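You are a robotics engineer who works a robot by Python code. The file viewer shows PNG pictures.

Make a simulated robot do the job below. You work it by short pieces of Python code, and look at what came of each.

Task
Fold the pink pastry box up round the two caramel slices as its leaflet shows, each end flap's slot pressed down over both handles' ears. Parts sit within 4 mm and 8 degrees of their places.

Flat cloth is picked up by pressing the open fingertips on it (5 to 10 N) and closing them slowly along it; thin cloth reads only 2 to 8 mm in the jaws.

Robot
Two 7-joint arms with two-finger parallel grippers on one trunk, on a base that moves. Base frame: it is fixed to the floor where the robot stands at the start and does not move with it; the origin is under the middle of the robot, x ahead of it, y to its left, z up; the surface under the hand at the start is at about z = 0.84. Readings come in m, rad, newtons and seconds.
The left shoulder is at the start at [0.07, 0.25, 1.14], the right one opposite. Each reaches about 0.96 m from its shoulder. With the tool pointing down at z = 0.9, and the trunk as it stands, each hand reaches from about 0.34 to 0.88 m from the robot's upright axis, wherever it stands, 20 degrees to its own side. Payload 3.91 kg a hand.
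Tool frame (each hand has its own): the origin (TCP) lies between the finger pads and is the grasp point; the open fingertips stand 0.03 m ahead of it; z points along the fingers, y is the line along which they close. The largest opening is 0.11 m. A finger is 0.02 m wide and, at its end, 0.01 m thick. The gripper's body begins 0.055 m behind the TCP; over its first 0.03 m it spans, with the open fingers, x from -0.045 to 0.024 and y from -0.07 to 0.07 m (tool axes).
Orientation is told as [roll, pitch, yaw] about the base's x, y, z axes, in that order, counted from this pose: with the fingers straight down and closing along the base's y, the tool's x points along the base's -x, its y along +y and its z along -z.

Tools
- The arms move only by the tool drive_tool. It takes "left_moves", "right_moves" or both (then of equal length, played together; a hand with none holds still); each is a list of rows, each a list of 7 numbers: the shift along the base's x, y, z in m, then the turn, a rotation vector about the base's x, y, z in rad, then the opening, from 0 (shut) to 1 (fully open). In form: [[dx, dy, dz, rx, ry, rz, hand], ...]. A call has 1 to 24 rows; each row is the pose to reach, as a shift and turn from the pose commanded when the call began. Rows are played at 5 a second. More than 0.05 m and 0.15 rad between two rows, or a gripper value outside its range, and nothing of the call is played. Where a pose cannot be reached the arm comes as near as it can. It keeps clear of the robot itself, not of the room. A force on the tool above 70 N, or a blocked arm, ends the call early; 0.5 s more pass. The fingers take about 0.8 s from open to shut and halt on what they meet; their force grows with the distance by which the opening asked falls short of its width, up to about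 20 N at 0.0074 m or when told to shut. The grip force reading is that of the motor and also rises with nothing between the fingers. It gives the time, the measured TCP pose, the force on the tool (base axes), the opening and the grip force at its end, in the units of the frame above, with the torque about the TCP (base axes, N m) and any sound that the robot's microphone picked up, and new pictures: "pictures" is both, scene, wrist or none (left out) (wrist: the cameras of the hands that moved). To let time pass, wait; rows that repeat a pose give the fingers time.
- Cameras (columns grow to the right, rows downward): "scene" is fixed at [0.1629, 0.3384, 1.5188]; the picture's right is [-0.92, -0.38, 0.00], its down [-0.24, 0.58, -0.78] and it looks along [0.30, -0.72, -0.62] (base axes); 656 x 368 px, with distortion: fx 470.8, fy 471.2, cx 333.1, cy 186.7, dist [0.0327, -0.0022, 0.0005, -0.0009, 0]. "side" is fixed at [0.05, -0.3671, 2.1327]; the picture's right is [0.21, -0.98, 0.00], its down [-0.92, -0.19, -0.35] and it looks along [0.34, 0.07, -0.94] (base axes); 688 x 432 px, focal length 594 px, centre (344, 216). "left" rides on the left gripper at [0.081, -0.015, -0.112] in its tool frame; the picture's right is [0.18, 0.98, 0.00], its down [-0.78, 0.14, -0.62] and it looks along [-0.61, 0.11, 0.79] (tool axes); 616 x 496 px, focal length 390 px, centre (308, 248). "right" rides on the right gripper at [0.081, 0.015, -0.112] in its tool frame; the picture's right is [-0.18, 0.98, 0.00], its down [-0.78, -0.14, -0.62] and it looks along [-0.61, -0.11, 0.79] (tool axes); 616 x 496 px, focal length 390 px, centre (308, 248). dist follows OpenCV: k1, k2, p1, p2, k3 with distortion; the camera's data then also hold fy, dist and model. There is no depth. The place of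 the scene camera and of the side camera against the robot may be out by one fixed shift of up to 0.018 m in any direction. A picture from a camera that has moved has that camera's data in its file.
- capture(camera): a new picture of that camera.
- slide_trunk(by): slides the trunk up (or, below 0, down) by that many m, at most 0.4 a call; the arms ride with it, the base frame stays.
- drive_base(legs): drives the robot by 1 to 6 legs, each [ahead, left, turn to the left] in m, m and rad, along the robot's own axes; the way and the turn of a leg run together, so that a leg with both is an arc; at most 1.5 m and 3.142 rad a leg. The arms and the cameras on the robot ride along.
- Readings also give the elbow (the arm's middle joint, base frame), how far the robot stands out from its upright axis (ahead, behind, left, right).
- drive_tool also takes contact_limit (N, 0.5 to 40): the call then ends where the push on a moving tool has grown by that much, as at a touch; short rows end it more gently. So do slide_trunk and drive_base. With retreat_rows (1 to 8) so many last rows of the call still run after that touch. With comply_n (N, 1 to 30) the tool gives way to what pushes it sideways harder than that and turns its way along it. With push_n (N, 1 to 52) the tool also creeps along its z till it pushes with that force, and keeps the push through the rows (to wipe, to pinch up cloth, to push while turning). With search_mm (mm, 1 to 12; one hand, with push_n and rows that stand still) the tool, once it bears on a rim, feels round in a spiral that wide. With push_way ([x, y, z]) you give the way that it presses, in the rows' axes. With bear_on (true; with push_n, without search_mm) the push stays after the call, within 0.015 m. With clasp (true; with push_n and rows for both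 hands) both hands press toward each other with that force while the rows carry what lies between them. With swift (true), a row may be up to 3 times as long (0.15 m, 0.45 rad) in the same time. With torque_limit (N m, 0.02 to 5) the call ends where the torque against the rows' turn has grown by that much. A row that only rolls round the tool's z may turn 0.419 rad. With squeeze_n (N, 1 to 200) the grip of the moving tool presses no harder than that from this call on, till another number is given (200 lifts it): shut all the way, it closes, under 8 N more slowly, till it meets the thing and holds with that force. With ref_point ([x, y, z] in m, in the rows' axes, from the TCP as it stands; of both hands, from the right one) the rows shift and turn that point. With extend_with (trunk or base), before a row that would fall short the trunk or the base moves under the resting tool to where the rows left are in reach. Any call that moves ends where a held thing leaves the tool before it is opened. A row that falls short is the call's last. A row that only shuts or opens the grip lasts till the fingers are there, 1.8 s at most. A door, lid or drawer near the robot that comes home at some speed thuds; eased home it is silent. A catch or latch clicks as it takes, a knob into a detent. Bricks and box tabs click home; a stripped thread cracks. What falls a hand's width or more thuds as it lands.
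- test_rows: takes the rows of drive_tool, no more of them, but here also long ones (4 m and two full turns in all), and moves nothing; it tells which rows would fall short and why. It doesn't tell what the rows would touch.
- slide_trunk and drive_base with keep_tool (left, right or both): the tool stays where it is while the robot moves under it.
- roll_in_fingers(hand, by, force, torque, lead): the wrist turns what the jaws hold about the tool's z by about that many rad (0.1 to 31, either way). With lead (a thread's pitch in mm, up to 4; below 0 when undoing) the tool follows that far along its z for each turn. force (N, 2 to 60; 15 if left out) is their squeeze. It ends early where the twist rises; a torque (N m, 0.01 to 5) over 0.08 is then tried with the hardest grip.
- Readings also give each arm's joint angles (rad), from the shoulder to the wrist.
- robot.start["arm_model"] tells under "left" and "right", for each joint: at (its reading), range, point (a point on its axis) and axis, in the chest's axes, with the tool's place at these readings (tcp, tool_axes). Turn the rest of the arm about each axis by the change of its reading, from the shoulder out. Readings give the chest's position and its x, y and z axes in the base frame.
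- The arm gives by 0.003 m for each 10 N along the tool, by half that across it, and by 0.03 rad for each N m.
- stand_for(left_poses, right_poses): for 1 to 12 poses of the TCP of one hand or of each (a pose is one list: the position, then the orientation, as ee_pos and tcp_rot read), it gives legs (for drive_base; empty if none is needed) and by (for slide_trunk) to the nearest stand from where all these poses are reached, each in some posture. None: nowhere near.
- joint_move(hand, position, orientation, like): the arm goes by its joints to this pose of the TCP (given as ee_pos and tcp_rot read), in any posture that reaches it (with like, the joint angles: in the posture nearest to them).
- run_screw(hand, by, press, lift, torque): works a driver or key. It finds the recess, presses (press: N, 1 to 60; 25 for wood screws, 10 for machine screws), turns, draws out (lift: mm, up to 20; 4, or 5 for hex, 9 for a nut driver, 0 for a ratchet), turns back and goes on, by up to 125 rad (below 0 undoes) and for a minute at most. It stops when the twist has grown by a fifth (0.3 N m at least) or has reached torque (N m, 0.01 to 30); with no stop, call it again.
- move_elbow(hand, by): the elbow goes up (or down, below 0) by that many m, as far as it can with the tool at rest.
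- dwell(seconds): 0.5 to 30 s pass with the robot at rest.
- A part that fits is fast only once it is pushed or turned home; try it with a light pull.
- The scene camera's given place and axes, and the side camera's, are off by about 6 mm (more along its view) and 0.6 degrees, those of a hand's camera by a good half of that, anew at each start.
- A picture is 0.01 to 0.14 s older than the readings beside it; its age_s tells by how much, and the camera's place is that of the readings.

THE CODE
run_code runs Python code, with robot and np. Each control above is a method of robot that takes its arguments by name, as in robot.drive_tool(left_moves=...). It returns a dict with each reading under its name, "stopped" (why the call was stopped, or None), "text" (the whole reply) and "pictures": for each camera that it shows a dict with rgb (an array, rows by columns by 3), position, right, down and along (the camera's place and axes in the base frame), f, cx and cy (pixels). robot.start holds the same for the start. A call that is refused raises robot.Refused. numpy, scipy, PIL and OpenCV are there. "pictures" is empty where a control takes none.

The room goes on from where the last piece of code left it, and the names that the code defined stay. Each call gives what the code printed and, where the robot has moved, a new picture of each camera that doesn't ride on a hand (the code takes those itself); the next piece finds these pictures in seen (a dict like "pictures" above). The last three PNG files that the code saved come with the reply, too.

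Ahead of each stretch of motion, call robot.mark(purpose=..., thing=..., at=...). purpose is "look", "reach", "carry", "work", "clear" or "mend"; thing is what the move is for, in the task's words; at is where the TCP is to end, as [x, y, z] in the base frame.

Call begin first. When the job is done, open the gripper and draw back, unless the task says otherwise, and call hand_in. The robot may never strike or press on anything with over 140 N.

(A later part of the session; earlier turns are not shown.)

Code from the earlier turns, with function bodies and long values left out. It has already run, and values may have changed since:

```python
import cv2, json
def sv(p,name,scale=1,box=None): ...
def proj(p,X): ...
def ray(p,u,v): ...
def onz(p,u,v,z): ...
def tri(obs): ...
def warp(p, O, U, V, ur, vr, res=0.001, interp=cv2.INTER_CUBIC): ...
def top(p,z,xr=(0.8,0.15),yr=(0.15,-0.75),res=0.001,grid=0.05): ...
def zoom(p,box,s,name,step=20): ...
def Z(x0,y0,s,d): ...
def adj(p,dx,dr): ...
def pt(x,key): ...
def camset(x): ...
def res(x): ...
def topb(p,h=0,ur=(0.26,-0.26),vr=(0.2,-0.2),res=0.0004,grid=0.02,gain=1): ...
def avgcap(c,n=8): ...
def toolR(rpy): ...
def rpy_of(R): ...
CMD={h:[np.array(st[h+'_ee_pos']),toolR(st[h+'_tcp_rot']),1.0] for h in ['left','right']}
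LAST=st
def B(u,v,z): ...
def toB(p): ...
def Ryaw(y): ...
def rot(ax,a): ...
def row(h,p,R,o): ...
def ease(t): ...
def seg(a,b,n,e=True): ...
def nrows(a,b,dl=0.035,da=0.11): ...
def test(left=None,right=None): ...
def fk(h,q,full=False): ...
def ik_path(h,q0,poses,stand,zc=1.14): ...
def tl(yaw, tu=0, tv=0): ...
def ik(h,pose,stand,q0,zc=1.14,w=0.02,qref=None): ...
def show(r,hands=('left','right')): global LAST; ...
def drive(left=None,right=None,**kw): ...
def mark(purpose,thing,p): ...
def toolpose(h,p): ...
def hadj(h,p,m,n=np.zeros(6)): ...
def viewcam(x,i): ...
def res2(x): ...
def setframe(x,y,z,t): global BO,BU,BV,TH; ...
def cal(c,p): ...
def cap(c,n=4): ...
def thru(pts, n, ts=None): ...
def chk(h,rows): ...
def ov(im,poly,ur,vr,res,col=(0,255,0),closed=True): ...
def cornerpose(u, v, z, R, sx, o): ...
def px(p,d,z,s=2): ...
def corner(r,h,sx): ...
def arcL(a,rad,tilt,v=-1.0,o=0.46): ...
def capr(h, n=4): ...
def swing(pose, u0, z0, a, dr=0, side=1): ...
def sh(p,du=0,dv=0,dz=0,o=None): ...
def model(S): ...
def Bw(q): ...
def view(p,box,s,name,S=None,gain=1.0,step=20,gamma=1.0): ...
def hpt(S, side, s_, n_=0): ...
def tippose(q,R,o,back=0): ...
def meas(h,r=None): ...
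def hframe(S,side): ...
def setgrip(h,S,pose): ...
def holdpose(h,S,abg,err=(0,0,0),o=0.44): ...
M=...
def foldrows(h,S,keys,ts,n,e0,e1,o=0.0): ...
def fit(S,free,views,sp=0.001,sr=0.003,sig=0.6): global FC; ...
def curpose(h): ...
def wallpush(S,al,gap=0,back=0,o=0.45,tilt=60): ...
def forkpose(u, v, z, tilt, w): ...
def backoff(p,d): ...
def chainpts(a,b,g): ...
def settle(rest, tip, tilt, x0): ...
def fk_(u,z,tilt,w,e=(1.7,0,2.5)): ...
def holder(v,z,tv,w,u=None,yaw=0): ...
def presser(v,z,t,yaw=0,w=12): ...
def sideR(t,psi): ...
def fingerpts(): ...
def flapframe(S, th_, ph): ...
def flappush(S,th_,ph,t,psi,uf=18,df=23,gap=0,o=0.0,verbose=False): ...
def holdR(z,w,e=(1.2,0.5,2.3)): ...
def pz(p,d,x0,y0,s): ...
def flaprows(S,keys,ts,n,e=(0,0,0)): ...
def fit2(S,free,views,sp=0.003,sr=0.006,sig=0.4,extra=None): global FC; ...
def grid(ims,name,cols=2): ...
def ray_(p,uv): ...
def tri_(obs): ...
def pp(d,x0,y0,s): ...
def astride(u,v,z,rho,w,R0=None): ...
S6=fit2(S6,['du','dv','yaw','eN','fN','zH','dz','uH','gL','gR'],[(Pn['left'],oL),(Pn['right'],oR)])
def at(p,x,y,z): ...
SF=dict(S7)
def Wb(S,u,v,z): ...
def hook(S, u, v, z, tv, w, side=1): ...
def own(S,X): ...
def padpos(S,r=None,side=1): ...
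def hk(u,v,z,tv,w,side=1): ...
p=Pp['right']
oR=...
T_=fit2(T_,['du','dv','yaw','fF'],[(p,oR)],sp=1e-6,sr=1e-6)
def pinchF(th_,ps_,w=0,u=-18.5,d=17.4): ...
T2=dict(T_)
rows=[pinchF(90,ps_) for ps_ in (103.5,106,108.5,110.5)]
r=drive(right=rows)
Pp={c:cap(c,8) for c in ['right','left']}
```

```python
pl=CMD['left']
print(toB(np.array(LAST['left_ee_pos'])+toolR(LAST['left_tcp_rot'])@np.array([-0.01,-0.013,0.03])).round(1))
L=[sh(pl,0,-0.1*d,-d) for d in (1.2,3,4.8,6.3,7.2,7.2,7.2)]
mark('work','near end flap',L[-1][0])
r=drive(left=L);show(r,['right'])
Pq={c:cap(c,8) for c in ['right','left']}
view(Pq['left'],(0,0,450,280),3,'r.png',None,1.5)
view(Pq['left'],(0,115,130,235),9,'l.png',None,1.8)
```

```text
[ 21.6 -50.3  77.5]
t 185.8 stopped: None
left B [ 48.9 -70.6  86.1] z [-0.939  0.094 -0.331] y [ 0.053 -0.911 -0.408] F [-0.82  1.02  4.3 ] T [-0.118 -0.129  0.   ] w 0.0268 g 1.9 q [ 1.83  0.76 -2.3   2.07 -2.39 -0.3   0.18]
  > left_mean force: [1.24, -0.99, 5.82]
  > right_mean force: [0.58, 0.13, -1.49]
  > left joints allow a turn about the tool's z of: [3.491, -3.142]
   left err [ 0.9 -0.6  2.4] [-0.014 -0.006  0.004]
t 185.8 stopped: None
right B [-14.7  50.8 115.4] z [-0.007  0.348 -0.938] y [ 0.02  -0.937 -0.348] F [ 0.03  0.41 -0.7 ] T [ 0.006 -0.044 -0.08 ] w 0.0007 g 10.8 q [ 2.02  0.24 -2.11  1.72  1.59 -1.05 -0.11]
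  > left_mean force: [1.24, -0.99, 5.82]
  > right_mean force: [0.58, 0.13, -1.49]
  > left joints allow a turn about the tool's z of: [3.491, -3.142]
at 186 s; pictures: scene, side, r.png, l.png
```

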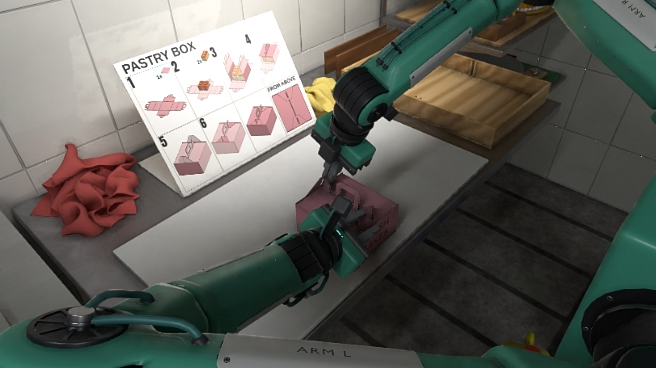

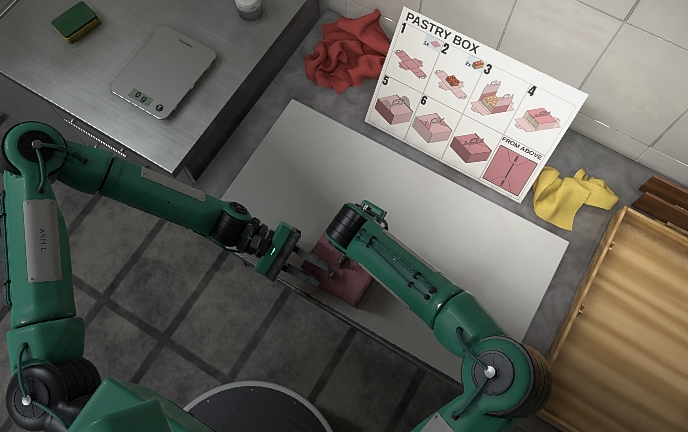

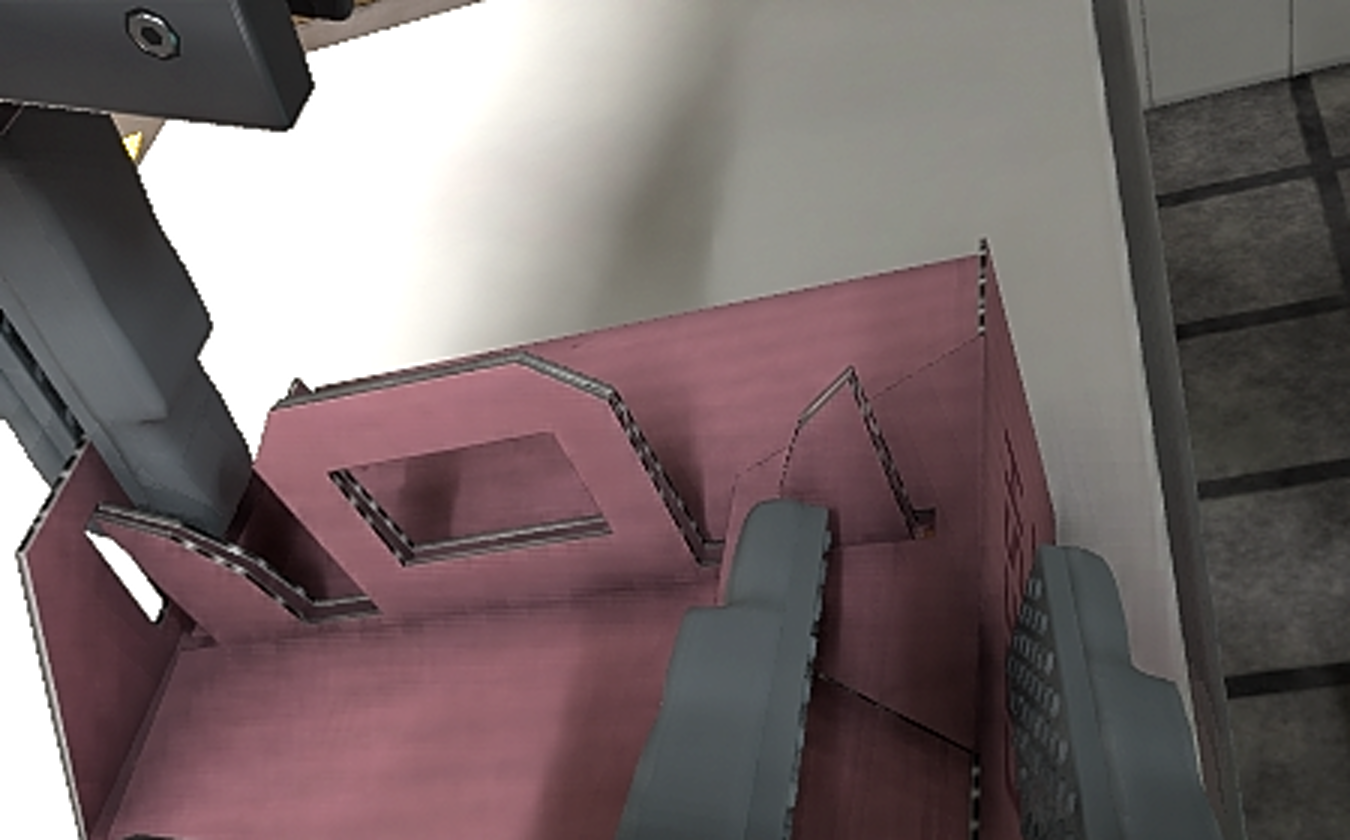

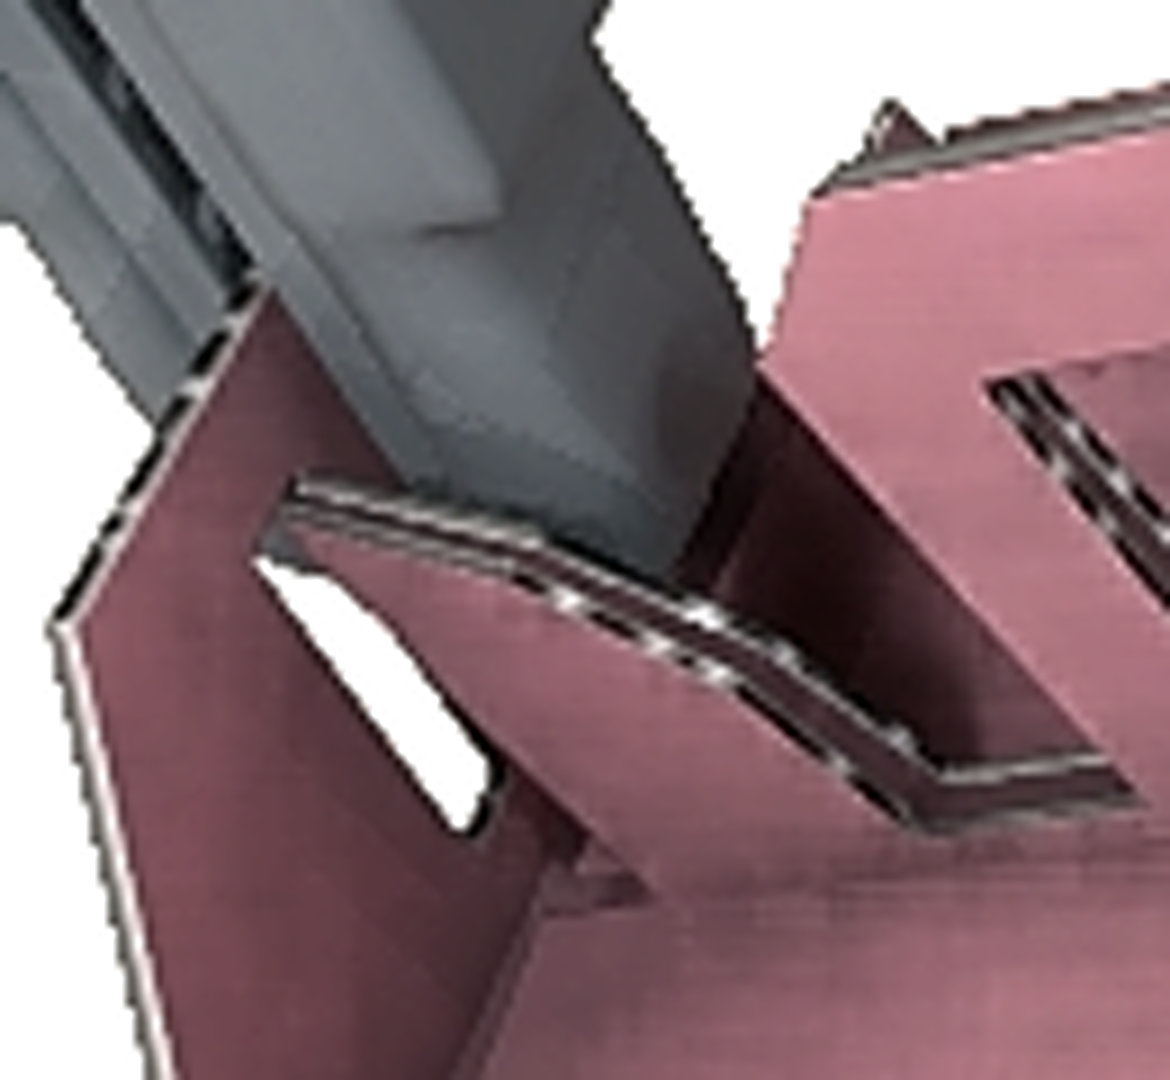

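```python
def fitL(p,o,S0,free):
    return fit2(S0,free,[(p,o)],sp=1e-6,sr=0.006)
oL=pp({('w',-1,-1):(980,254),('ew',-1,-1):(984,241),('fb',-1,-1):(982,337),('fb',1,-1):(974,752),('ft',-1,-1):(736,477),('s0',-1,-1):(936,509),('s0',1,-1):(935,538),('ear',1,-1):(851,373),('ch',1,-1):(609,399),('top',1,-1):(519,363),('top',1,1):(272,408),('hroot',1,-1):(703,562),('hroot',1,1):(378,612),('ein',1,1):(307,619),('hole0',1,1):(406,565),('hole0',1,-1):(611,531),('hole1',1,1):(329,472),('hole1',1,-1):(555,432)},0,0,3)
oL.update(pp({('ft',1,1):(75,626),('ft',-1,1):(272,289),('s1',1,1):(254,557),('s0',1,1):(468,843),('ew',-1,1):(892,100),('ear',1,1):(290,520)},0,115,9))
S8=dict(S6);S8.update(du=3,dv=-4,yaw=-1,eF=90,fF=110,eN=90,fN=181,uH=0.5,gL=94,gR=90,dz=0)
S8=fitL(Pq['left'],oL,S8,['du','dv','dz','yaw','eN','fN','eF','fF','zH','gL'])
view(FC[0],(0,100,360,280),4,'r.png',S8,1.6)
view(FC[0],(10,150,80,220),15,'l.png',None,1.8)
pts=model(S8)[0];H=(pts['fb',1,1]+pts['fb',-1,1])/2;e=pts['ear',1,1]-H;print(e,np.hypot(e[1],e[2]),np.degrees(np.arctan2(e[2],e[1])))
```

```text
rms 1.80 {'du': '5.8+-0.6', 'dv': '-1.8+-0.7', 'dz': '-3.7+-0.4', 'yaw': '-1.2+-0.4', 'eN': '90.0+-0.1', 'fN': '175.4+-0.4', 'eF': '90.2+-0.2', 'fF': '110.2+-0.3', 'zH': '71.8+-0.1', 'gL': '95.0+-0.3'} [ 0.  -0.  -0.   2.5 -1.6 -0. ]
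[ -1.1442 -11.4105  29.2954] 31.439151670605565 111.28085827320736
at 186 s; pictures: r.png, l.png
```

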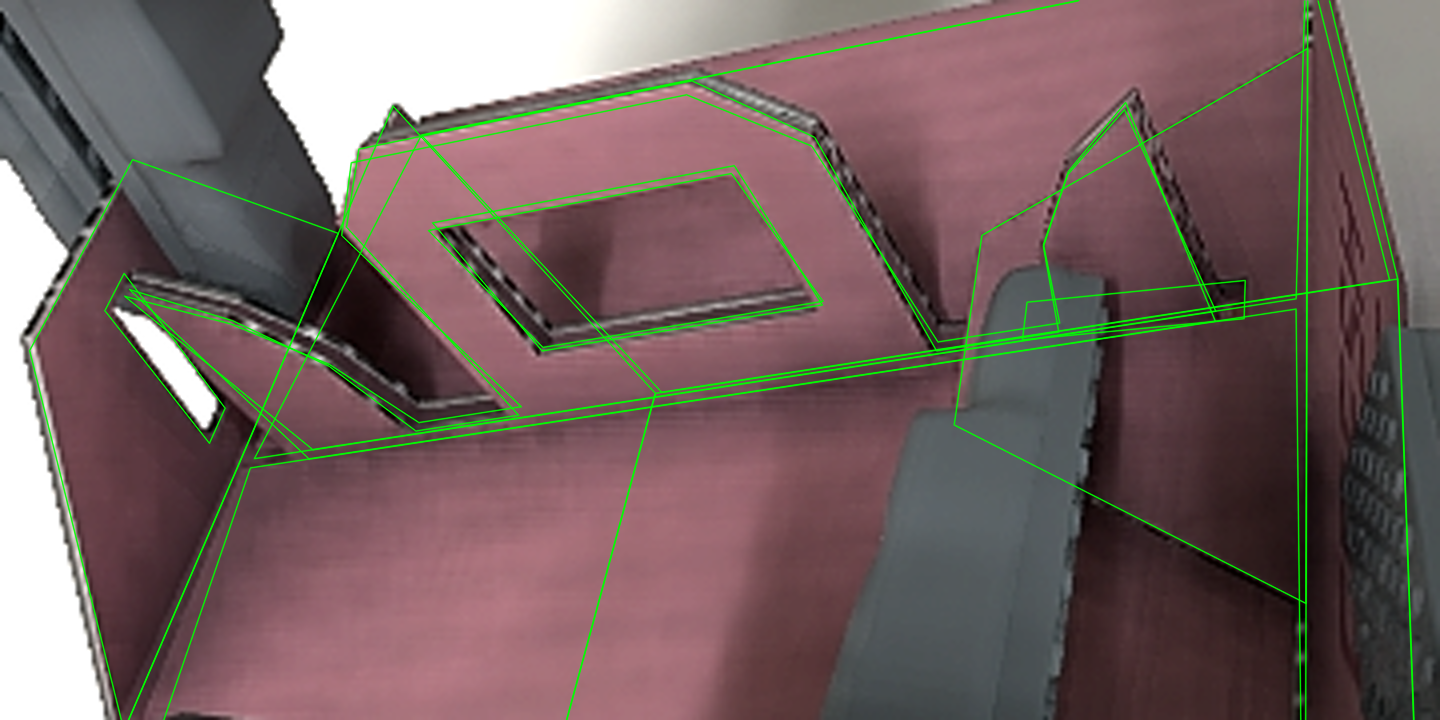

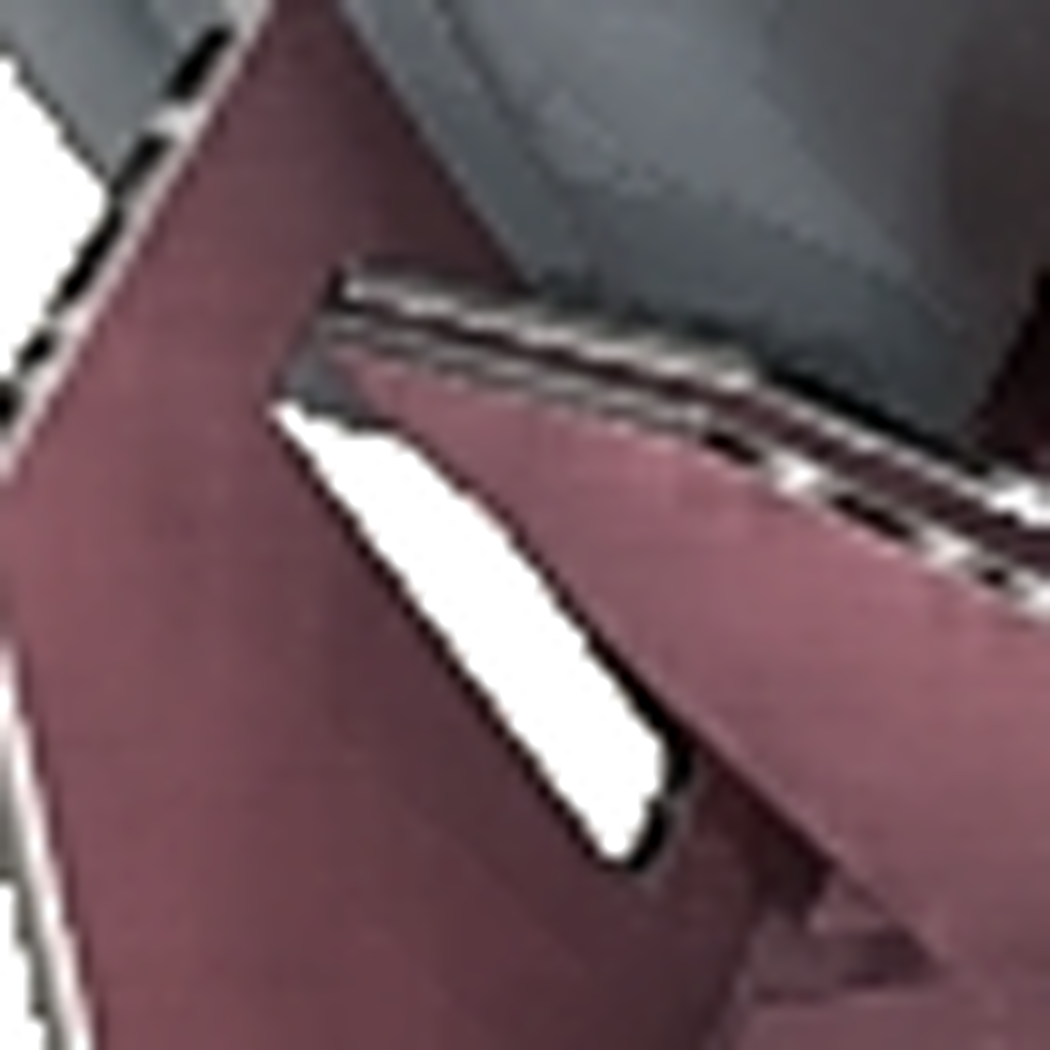

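```python
def track(p0,p1,o,win=15):
    g0=cv2.cvtColor(p0['rgb'],cv2.COLOR_RGB2GRAY);g1=cv2.cvtColor(p1['rgb'],cv2.COLOR_RGB2GRAY)
    ks=list(o);q0=np.array([o[k] for k in ks],np.float32)
    pts=model(S8)[0];d=np.array([proj(p1,Bw(pts[k]))-proj(p0,Bw(pts[k])) for k in ks],np.float32)
    q1,st,er=cv2.calcOpticalFlowPyrLK(g0,g1,q0,(q0+d).copy(),winSize=(win,win),maxLevel=0,flags=cv2.OPTFLOW_USE_INITIAL_FLOW)
    for k,a,b,c,e in zip(ks,q0,q1,d,er): print(k,(b-a-c).round(1),e.round(1))
    return {k:b.astype(float) for k,b in zip(ks,q1)}
o0=track(Pq['left'],Pp['left'],oL,11)
S9=fitL(Pp['left'],o0,S8,['du','dv','dz','yaw','eN','fN','eF','fF','zH','gL'])
view(Pp['left'],(180,90,400,280),4,'a.png',None,1.8);view(Pq['left'],(180,90,400,280),4,'b.png',None,1.8)
grid(['a.png','b.png'],'c.png')
view(Pq['right'],(100,0,616,330),2,'r.png',None,1.8)
```

```text
('w', -1, -1) [ 3.  -0.8] [5.2]
('ew', -1, -1) [ 3.1 -1. ] [3.3]
('fb', -1, -1) [ 2.9 -1. ] [3.1]
('fb', 1, -1) [-6.9 -4.2] [6.6]
('ft', -1, -1) [0.1 0.6] [2.9]
('s0', -1, -1) [ 3.7 -0.9] [3.5]
('s0', 1, -1) [-2.9  4.4] [2.9]
('ear', 1, -1) [-1.   2.4] [9.6]
('ch', 1, -1) [ 3.2 -1.1] [4.7]
('top', 1, -1) [ 3.2 -1. ] [5.1]
('top', 1, 1) [  5.5 -11.4] [24.5]
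('hroot', 1, -1) [ 2.3 -1.5] [4.9]
('hroot', 1, 1) [ 2.2 -1.1] [3.9]
('ein', 1, 1) [ 2.3 -0.9] [6.1]
('hole0', 1, 1) [ 2.6 -1. ] [4.4]
('hole0', 1, -1) [ 3.2 -1.2] [4.4]
('hole1', 1, 1) [ 2.5 -1.1] [4.4]
('hole1', 1, -1) [ 3.2 -1. ] [1.4]
('ft', 1, 1) [ 2.5 -1.4] [7.]
('ft', -1, 1) [ 2.7 -1.2] [3.3]
('s1', 1, 1) [ 1.9 -1.9] [4.8]
('s0', 1, 1) [ 2.1 -1.1] [5.]
('ew', -1, 1) [ 2.2 -1. ] [5.8]
('ear', 1, 1) [ 2.  -1.8] [7.1]
rms 2.87 {'du': '4.4+-0.6', 'dv': '-1.3+-0.7', 'dz': '-2.3+-0.4', 'yaw': '-2.2+-0.4', 'eN': '90.5+-0.1', 'fN': '177.0+-0.4', 'eF': '89.1+-0.2', 'fF': '111.8+-0.3', 'zH': '71.0+-0.1', 'gL': '97.2+-0.3'} [-0.   0.  -0.   1.3 -2.5  0. ]
at 186 s; pictures: b.png, c.png, r.png
```

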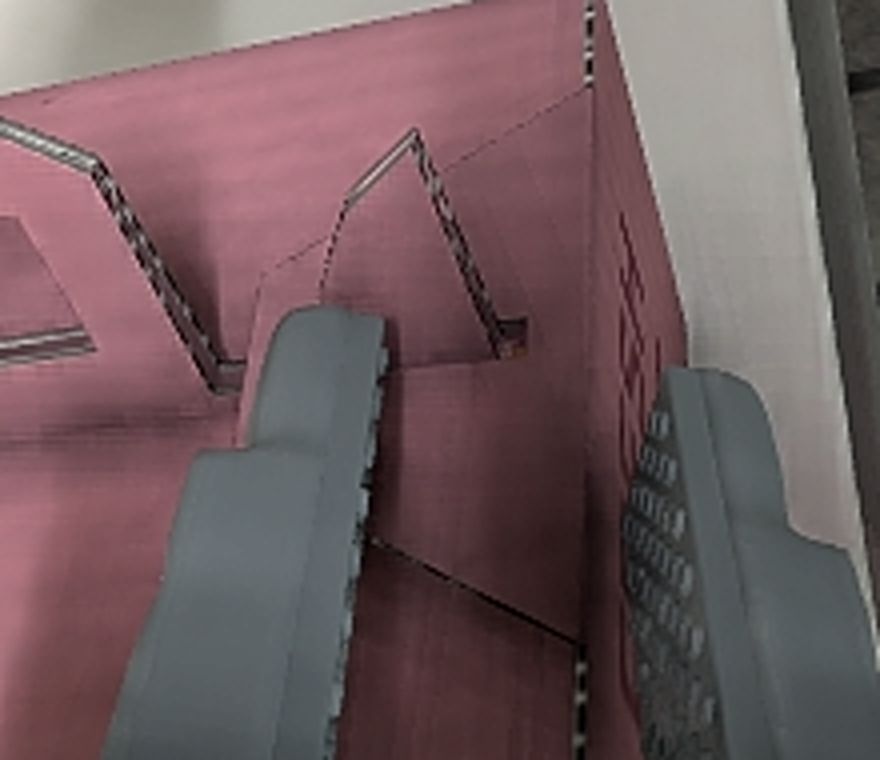

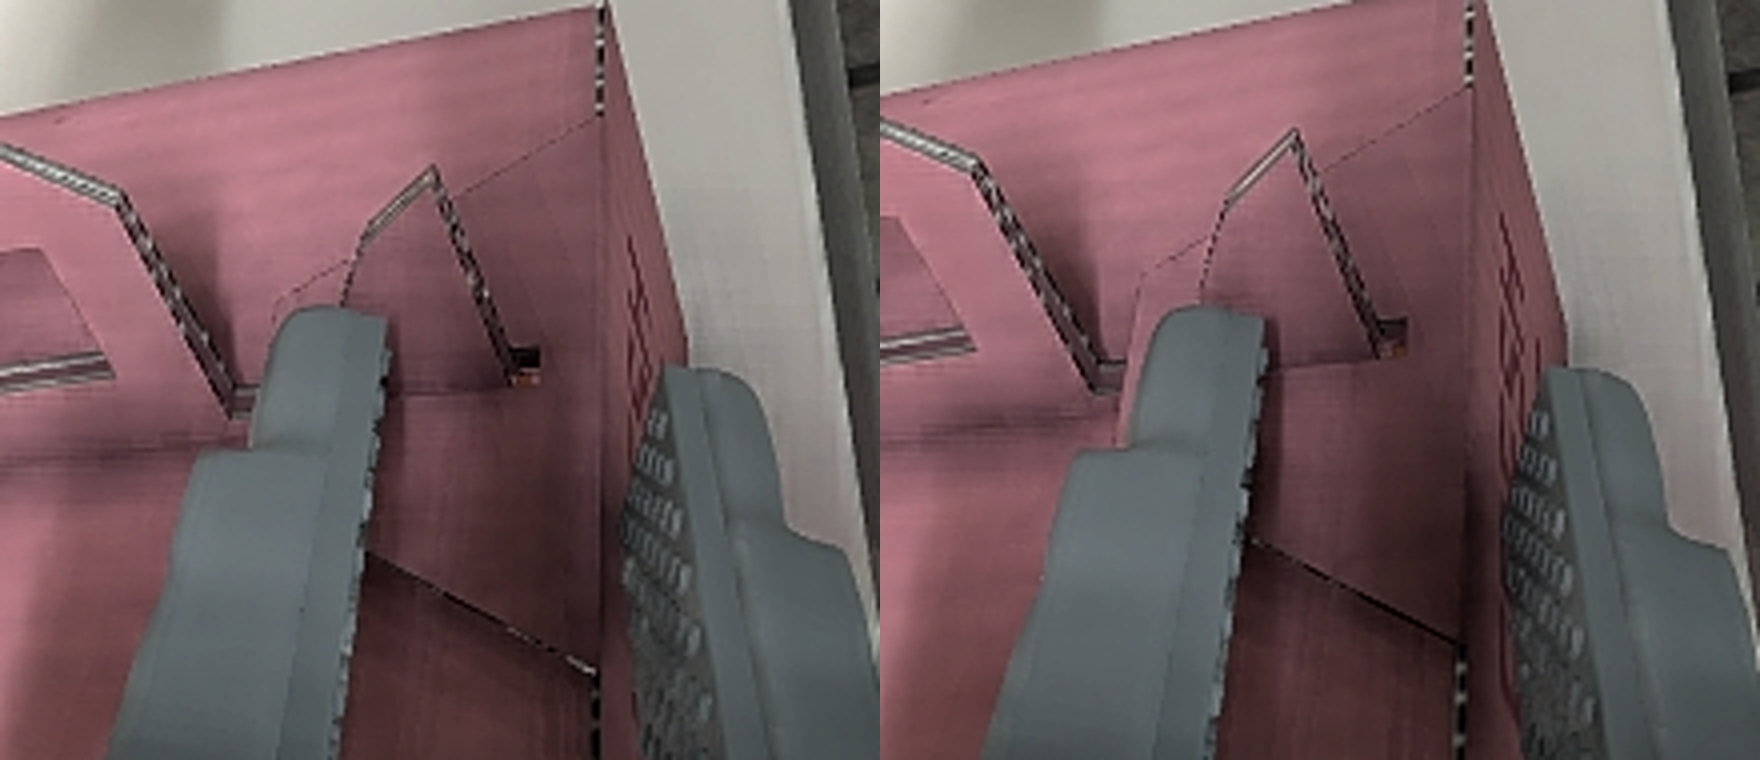

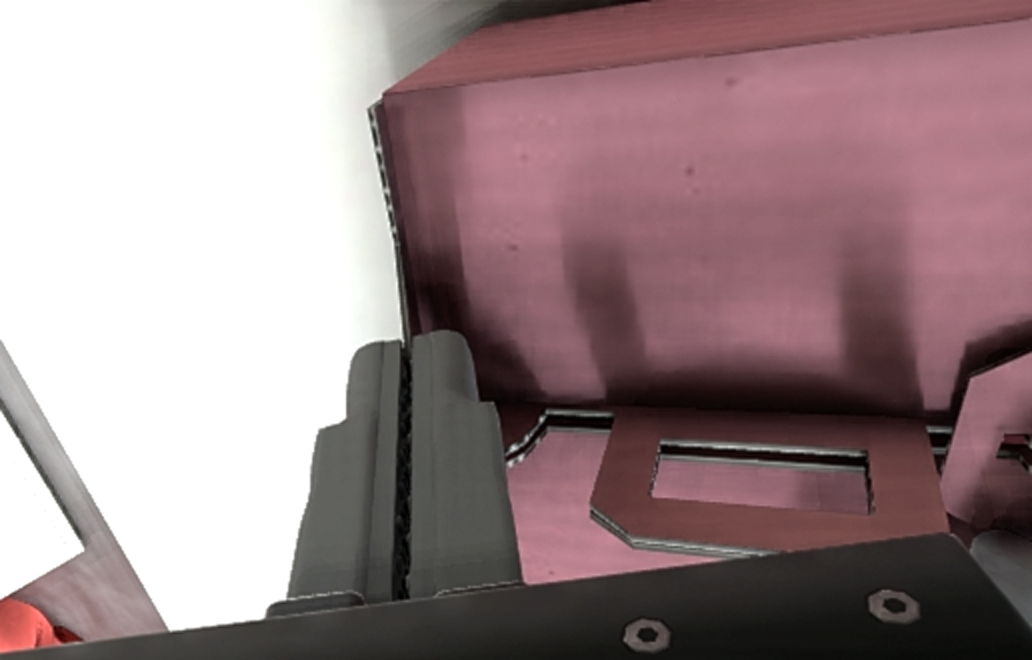

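```python
ER=(0.3,0.4,-2.3)
rows=[pinchF(90,ps_) for ps_ in (112,114,116.5,119,121.5,123.5,124.5)]
c=rows[-1];print('body low corner',own(SF,c[0]+c[1]@np.array([0,0.07,-0.055])).round(0))
mark('work','far end flap',rows[-1][0])
r=drive(right=rows,contact_limit=8);show(r,['left'])
Pr={c:cap(c,8) for c in ['right','left']}
view(Pr['left'],(0,0,450,280),3,'r.png',None,1.5)
view(Pr['left'],(0,115,130,235),9,'l.png',None,1.8)
print(padpos(SF,side=0).round(1))
```

```text
body low corner [-18. -43. 115.]
t 187.5 stopped: stopped in row 6 (right hand): the force on the tool changed by as much as was asked; the commanded pose now lies on the row's line, as far along as the tool got
right B [-15.8  47.4 114.2] z [-0.007  0.47  -0.883] y [ 0.023 -0.882 -0.47 ] F [-0.76  0.26 -0.2 ] T [ 0.098  0.04  -0.07 ] w 0.0026 g 6.1 q [ 2.05  0.23 -2.16  1.8   1.4  -1.    0.08]
  > right joints allow a turn about the tool's z of: [2.967, -2.967]
  > stopped in row 6 (right hand): the force on the tool changed by as much as was asked; the commanded pose now lies on the row's line, as far along as the tool got
   right err [-1.2  6.2  4.9] [ 0.113  0.007 -0.004]
t 187.5 stopped: stopped in row 6 (right hand): the force on the tool changed by as much as was asked; the commanded pose now lies on the row's line, as far along as the tool got
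left B [ 48.5 -70.5  87.2] z [-0.94   0.086 -0.329] y [ 0.058 -0.912 -0.406] F [ 0.47 -0.79  0.3 ] T [ 0.016  0.016 -0.03 ] w 0.0265 g 0.6 q [ 1.83  0.76 -2.3   2.06 -2.39 -0.3   0.18]
  > right joints allow a turn about the tool's z of: [2.967, -2.967]
  > stopped in row 6 (right hand): the force on the tool changed by as much as was asked; the commanded pose now lies on the row's line, as far along as the tool got
[-19.2  66.2  87.7]
at 187 s; pictures: scene, side, r.png, l.png
```

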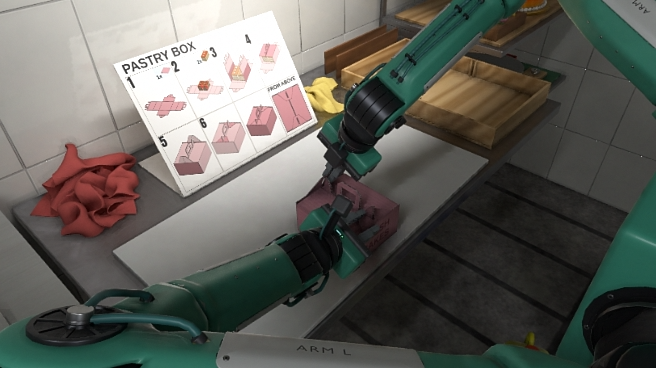

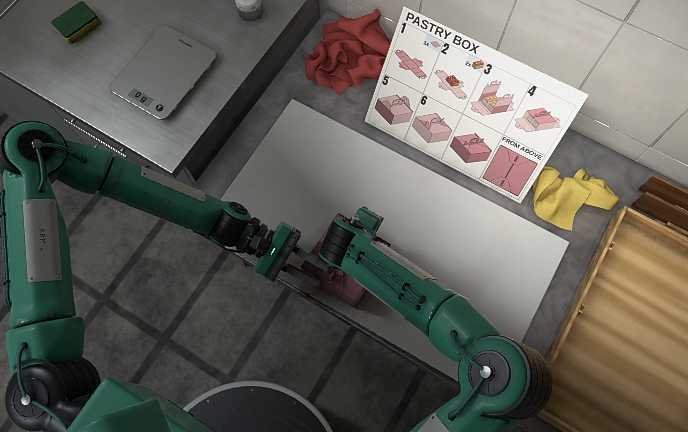

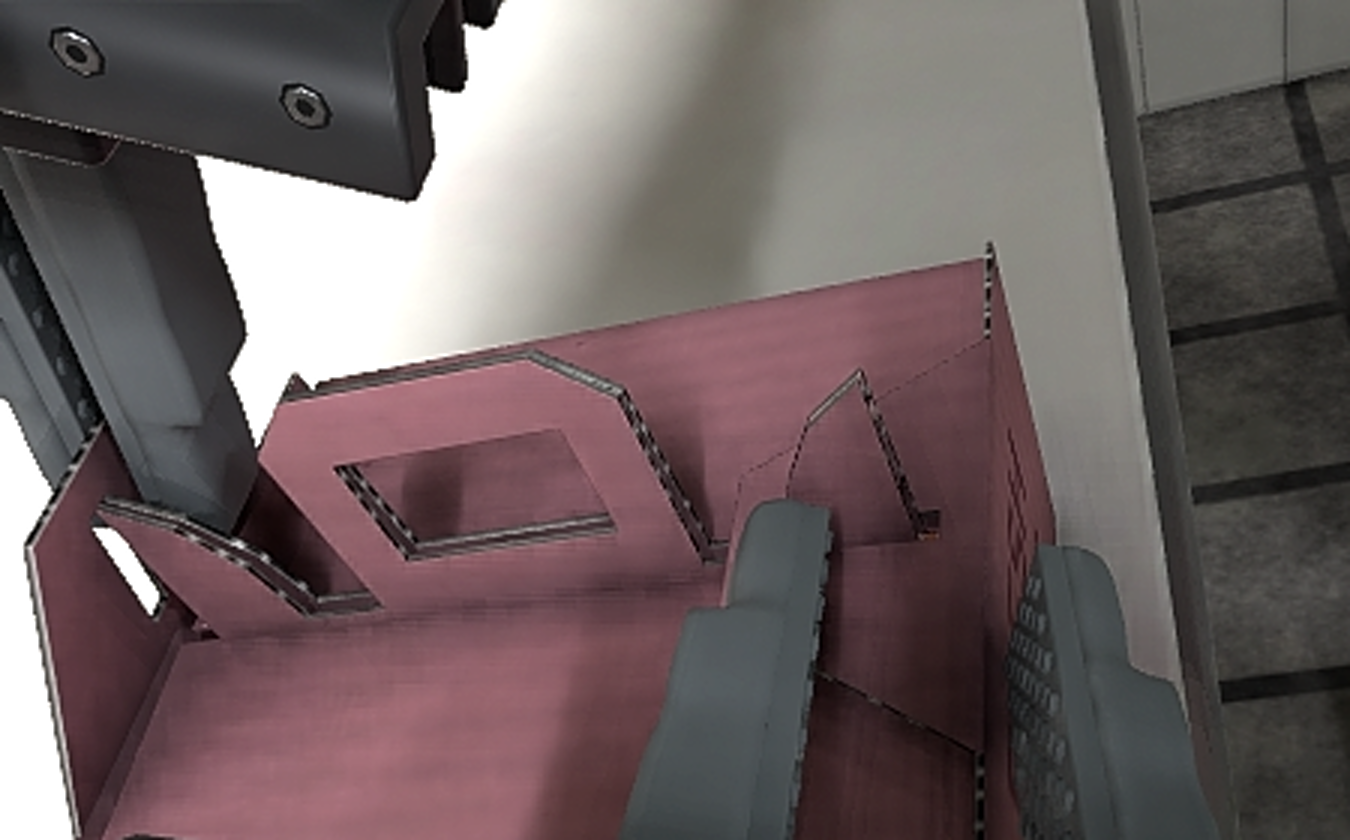

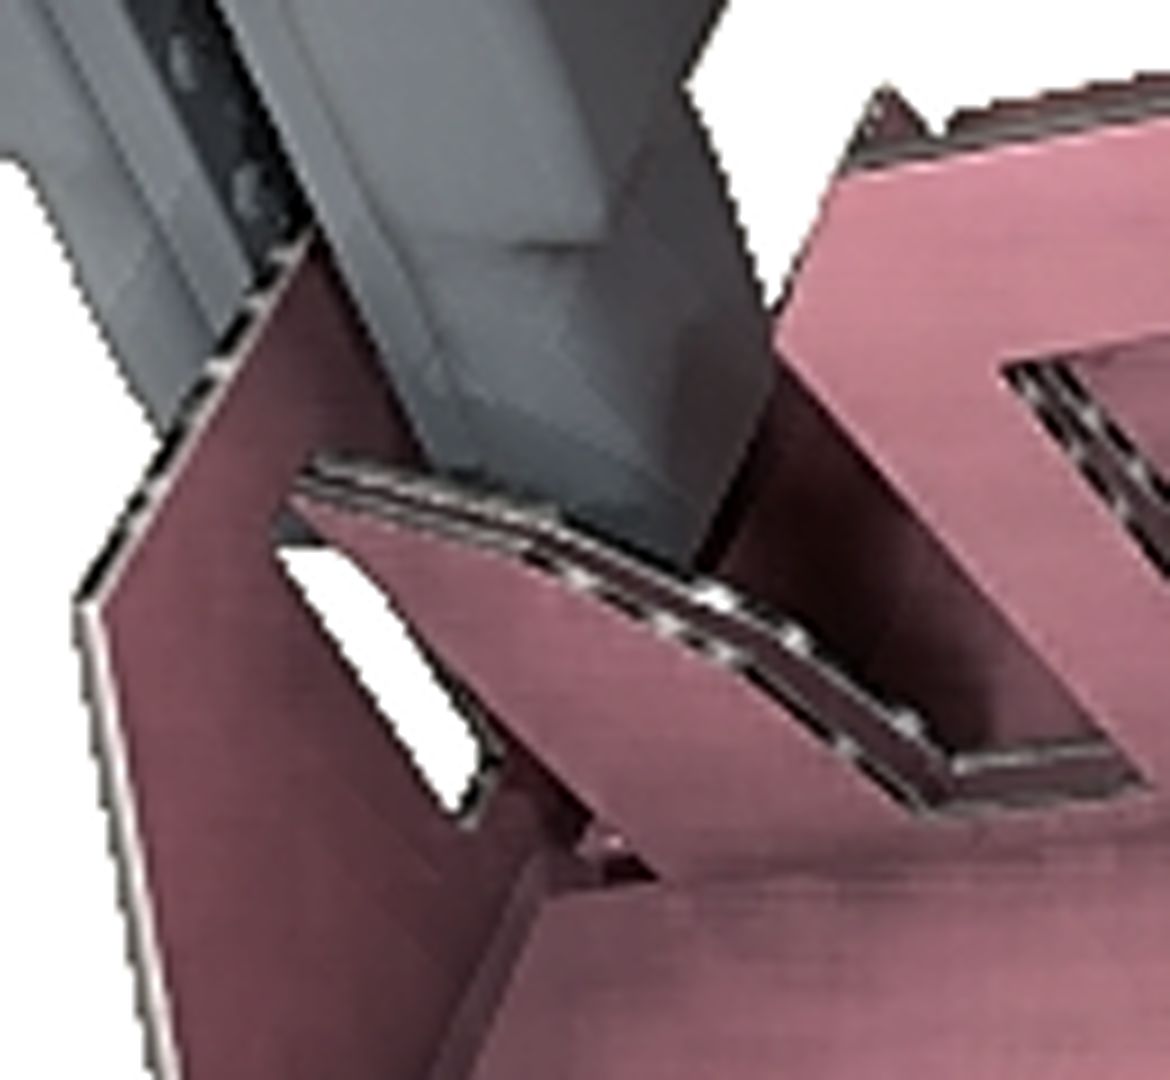

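```python
CMD['left']=[np.array(LAST['left_ee_pos']),toolR(LAST['left_tcp_rot']),26/110]
ER=(-0.5,0,-1.2)
pl=CMD['left']
Rr=[pinchF(89.6,ps_) for ps_ in (115,111,107.5,105)]
L=[pl,pl]+[sh(pl,0,a_,-d) for a_,d in ((0,1),(0,2.3),(0.3,3.6),(0.5,4.8),(0.6,5.6),(0.6,5.6),(0.6,5.6))]
mark('mend','far end flap',Rr[-1][0])
r=drive(left=L,right=Rr)
Pr={c:cap(c,8) for c in ['right','left']}
view(Pr['left'],(0,0,450,280),3,'r.png',None,1.5)
view(Pr['left'],(0,115,130,235),9,'l.png',None,1.8)
print(padpos(SF,side=0).round(1))
```

```text
t 189.3 stopped: None
left B [ 50.3 -72.1  85.7] z [-0.945  0.088 -0.315] y [ 0.054 -0.908 -0.416] F [ 1.57 -2.22 13.5 ] T [-0.243 -0.372  0.   ] w 0.027 g 2.2 q [ 1.8   0.77 -2.29  2.06 -2.39 -0.31  0.16]
right B [-14.8  55.  117.1] z [-0.007  0.268 -0.964] y [ 0.019 -0.963 -0.268] F [-0.03  0.85 -5.  ] T [ 0.016  0.016 -0.04 ] w 0.0012 g 5.1 q [ 2.    0.24 -2.1   1.65  1.69 -1.08 -0.22]
  > left_mean force: [-0.73, 1.56, 13.78]
  > right_mean force: [0.01, -0.79, -3.53]
  > left joints allow a turn about the tool's z of: [3.491, -3.142]
  > right joints allow a turn about the tool's z of: [3.491, -2.793]
   left err [ 1.8 -2.2  4.1] [-0.01  -0.014 -0.002]
   right err [ 0.9 -1.   0.1] [-0.009 -0.002 -0.   ]
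[-18.2  67.7  88.2]
at 189 s; pictures: scene, side, r.png, l.png
```

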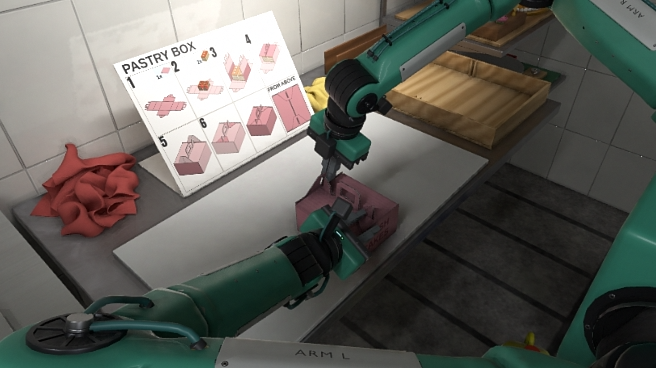

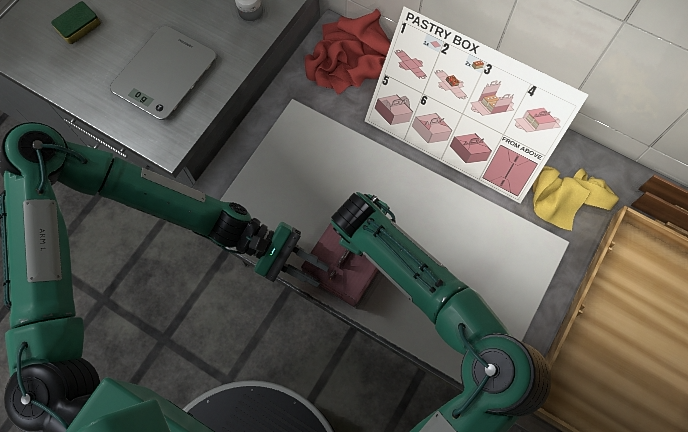

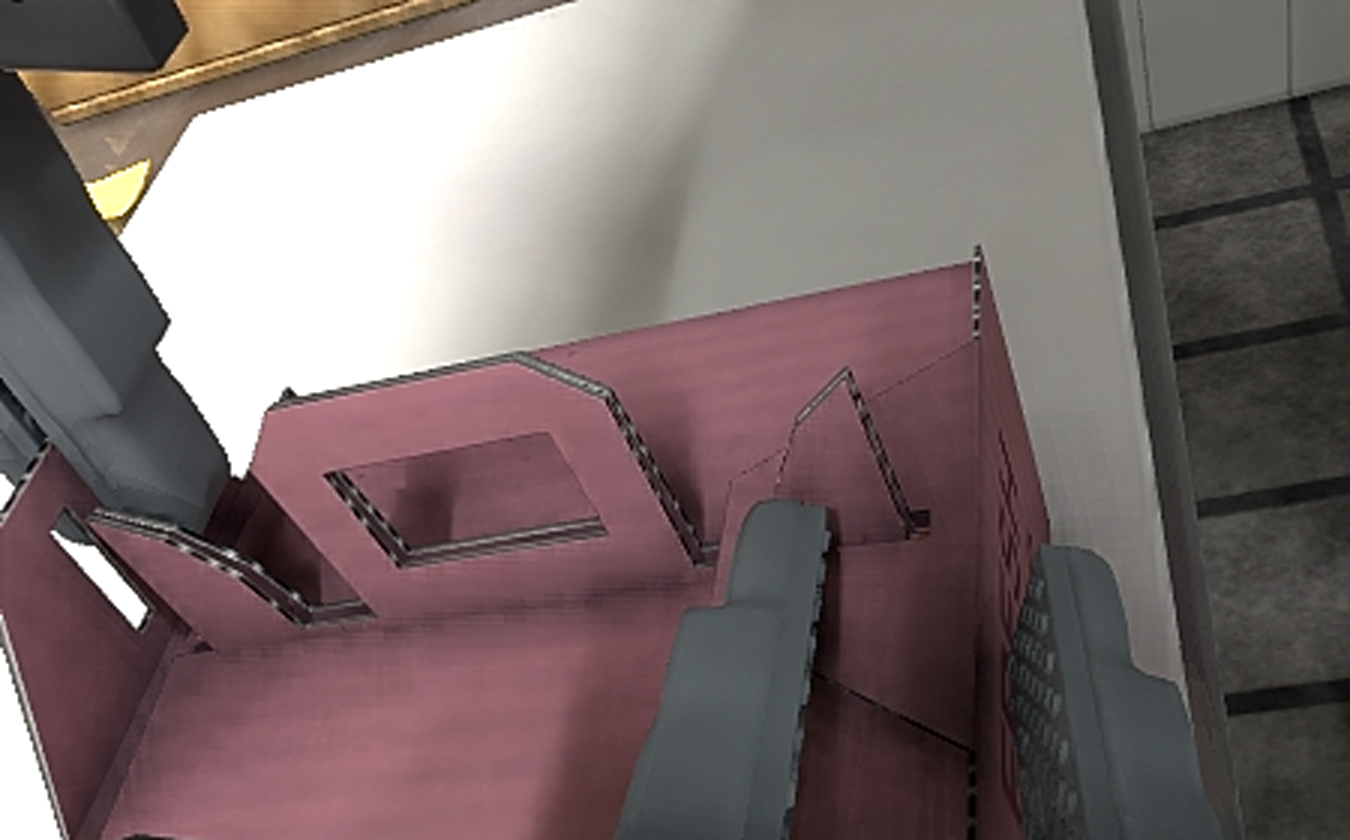

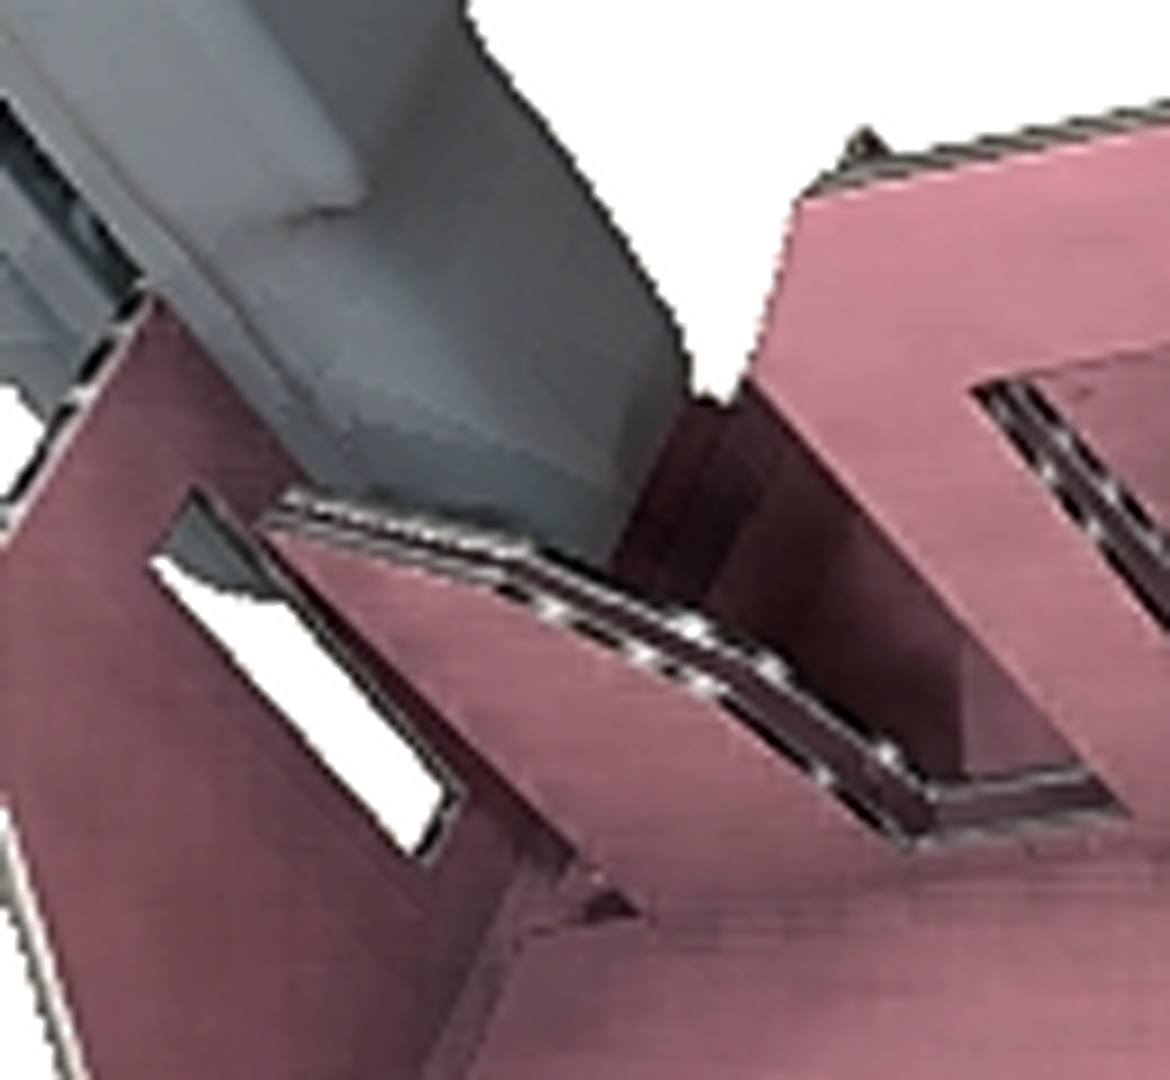

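```python
def ncc(p0,p1,uv,guess,h=5,R=7):
    f=4;g0=cv2.resize(p0['rgb'].astype(np.float32),None,fx=f,fy=f,interpolation=cv2.INTER_CUBIC);g1=cv2.resize(p1['rgb'].astype(np.float32),None,fx=f,fy=f,interpolation=cv2.INTER_CUBIC)
    c=np.round((np.array(uv)+.5)*f).astype(int);d=np.round((np.array(guess)+.5)*f).astype(int)
    t=g0[c[1]-h*f:c[1]+h*f,c[0]-h*f:c[0]+h*f];x0,y0=max(d[0]-(h+R)*f,0),d[1]-(h+R)*f
    s=g1[y0:d[1]+(h+R)*f,x0:d[0]+(h+R)*f]
    m=cv2.matchTemplate(s,t,cv2.TM_CCOEFF_NORMED);_,v,_,l=cv2.minMaxLoc(m)
    return np.array(uv)+(np.array([x0+l[0]+h*f,y0+l[1]+h*f])-c)/f,v
def difffit(p0,p1,o,S0,free):
    pts=model(S0)[0];o1={}
    for k,uv in o.items():
        if uv[0]<7: continue
        g=uv+proj(p1,Bw(pts[k]))-proj(p0,Bw(pts[k]));q,v=ncc(p0,p1,uv,g)
        print(k,(q-g).round(1),round(v,2),end='; ')
        if v>0.8: o1[k]=q-uv+proj(p0,Bw(pts[k]))
    print();T=fit2(S0,free,[(p1,o1)],sp=1e-6,sr=0.006)
    print({k:round(float(T[k]-S0[k]),2) for k in free});return T
ok={k:v for k,v in oL.items() if k not in [('ft',1,1),('ft',-1,1),('s1',1,1),('s0',1,1),('ear',1,1),('ew',-1,1),('top',1,1)]}
T=difffit(Pq['left'],Pr['left'],ok,S8,['du','dv','dz','yaw','eN','fN','zH','gL'])
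T=difffit(Pq['left'],Pp['left'],ok,S8,['du','dv','dz','yaw','eN','fN','zH','gL'])
view(Pr['right'],(200,0,616,330),3,'r.png',None,1.8)
view(Pr['left'],(180,70,400,280),5,'l.png',None,1.8)
```

```text
('w', -1, -1) [ 3.  -0.4] 0.96; ('ew', -1, -1) [ 3.2 -0.6] 0.96; ('fb', -1, -1) [ 3.4 -0.4] 0.94; ('fb', 1, -1) [ 4.7 -1.1] 0.9; ('ft', -1, -1) [ 3.2 -1.1] 0.62; ('s0', -1, -1) [ 3.6 -1. ] 0.96; ('s0', 1, -1) [ 3.7 -2.6] 0.69; ('ear', 1, -1) [ 5.5 -0.8] 0.84; ('ch', 1, -1) [ 5.2 -1.3] 0.84; ('top', 1, -1) [ 7.  -1.2] 0.54; ('hroot', 1, -1) [ 3.8 -1.4] 0.86; ('hroot', 1, 1) [ 2.8 -2. ] 0.88; ('ein', 1, 1) [ 2.3 -1.7] 0.82; ('hole0', 1, 1) [ 3.1 -1.7] 0.96; ('hole0', 1, -1) [ 4.  -1.3] 0.82; ('hole1', 1, 1) [ 3.8 -2.1] 0.97; ('hole1', 1, -1) [ 4.6 -1.8] 0.97; 
rms 0.12 {'du': '5.4+-0.7', 'dv': '-4.8+-0.8', 'dz': '-4.6+-0.6', 'yaw': '-1.1+-0.4', 'eN': '90.0+-0.1', 'fN': '174.4+-2.5', 'zH': '71.8+-0.3', 'gL': '94.9+-0.4'} [0.  0.  0.  0.6 1.6 0. ]
{'du': -0.41, 'dv': -3.06, 'dz': -0.89, 'yaw': 0.08, 'eN': 0.07, 'fN': -0.97, 'zH': -0.04, 'gL': -0.08}
('w', -1, -1) [ 3.  -0.7] 0.93; ('ew', -1, -1) [ 3. -1.] 0.92; ('fb', -1, -1) [ 2.9 -1. ] 0.91; ('fb', 1, -1) [3.7 1.3] 0.49; ('ft', -1, -1) [ 2.9 -1. ] 0.64; ('s0', -1, -1) [ 3.2 -0.6] 0.95; ('s0', 1, -1) [-7.1  5.2] 0.69; ('ear', 1, -1) [ 3.4 -0.9] 0.8; ('ch', 1, -1) [ 3.1 -1.1] 0.84; ('top', 1, -1) [ 3.6 -0.8] 0.88; ('hroot', 1, -1) [ 2.6 -1.2] 0.83; ('hroot', 1, 1) [ 2.3 -1.1] 0.87; ('ein', 1, 1) [ 2.4 -0.8] 0.89; ('hole0', 1, 1) [ 2.6 -1. ] 0.92; ('hole0', 1, -1) [ 2.8 -1.1] 0.87; ('hole1', 1, 1) [ 2.4 -1. ] 0.93; ('hole1', 1, -1) [ 3.1 -0.9] 0.97; 
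rms 0.16 {'du': '5.5+-0.9', 'dv': '-3.4+-0.8', 'dz': '-3.5+-1.0', 'yaw': '-1.3+-0.4', 'eN': '90.0+-0.1', 'fN': '177.0+-3.6', 'zH': '71.9+-0.4', 'gL': '94.5+-0.5'} [-0.   0.   0.  -0.1  0.1  0. ]
{'du': -0.28, 'dv': -1.64, 'dz': 0.26, 'yaw': -0.07, 'eN': 0.03, 'fN': 1.68, 'zH': 0.06, 'gL': -0.5}
at 189 s; pictures: r.png, l.png
```

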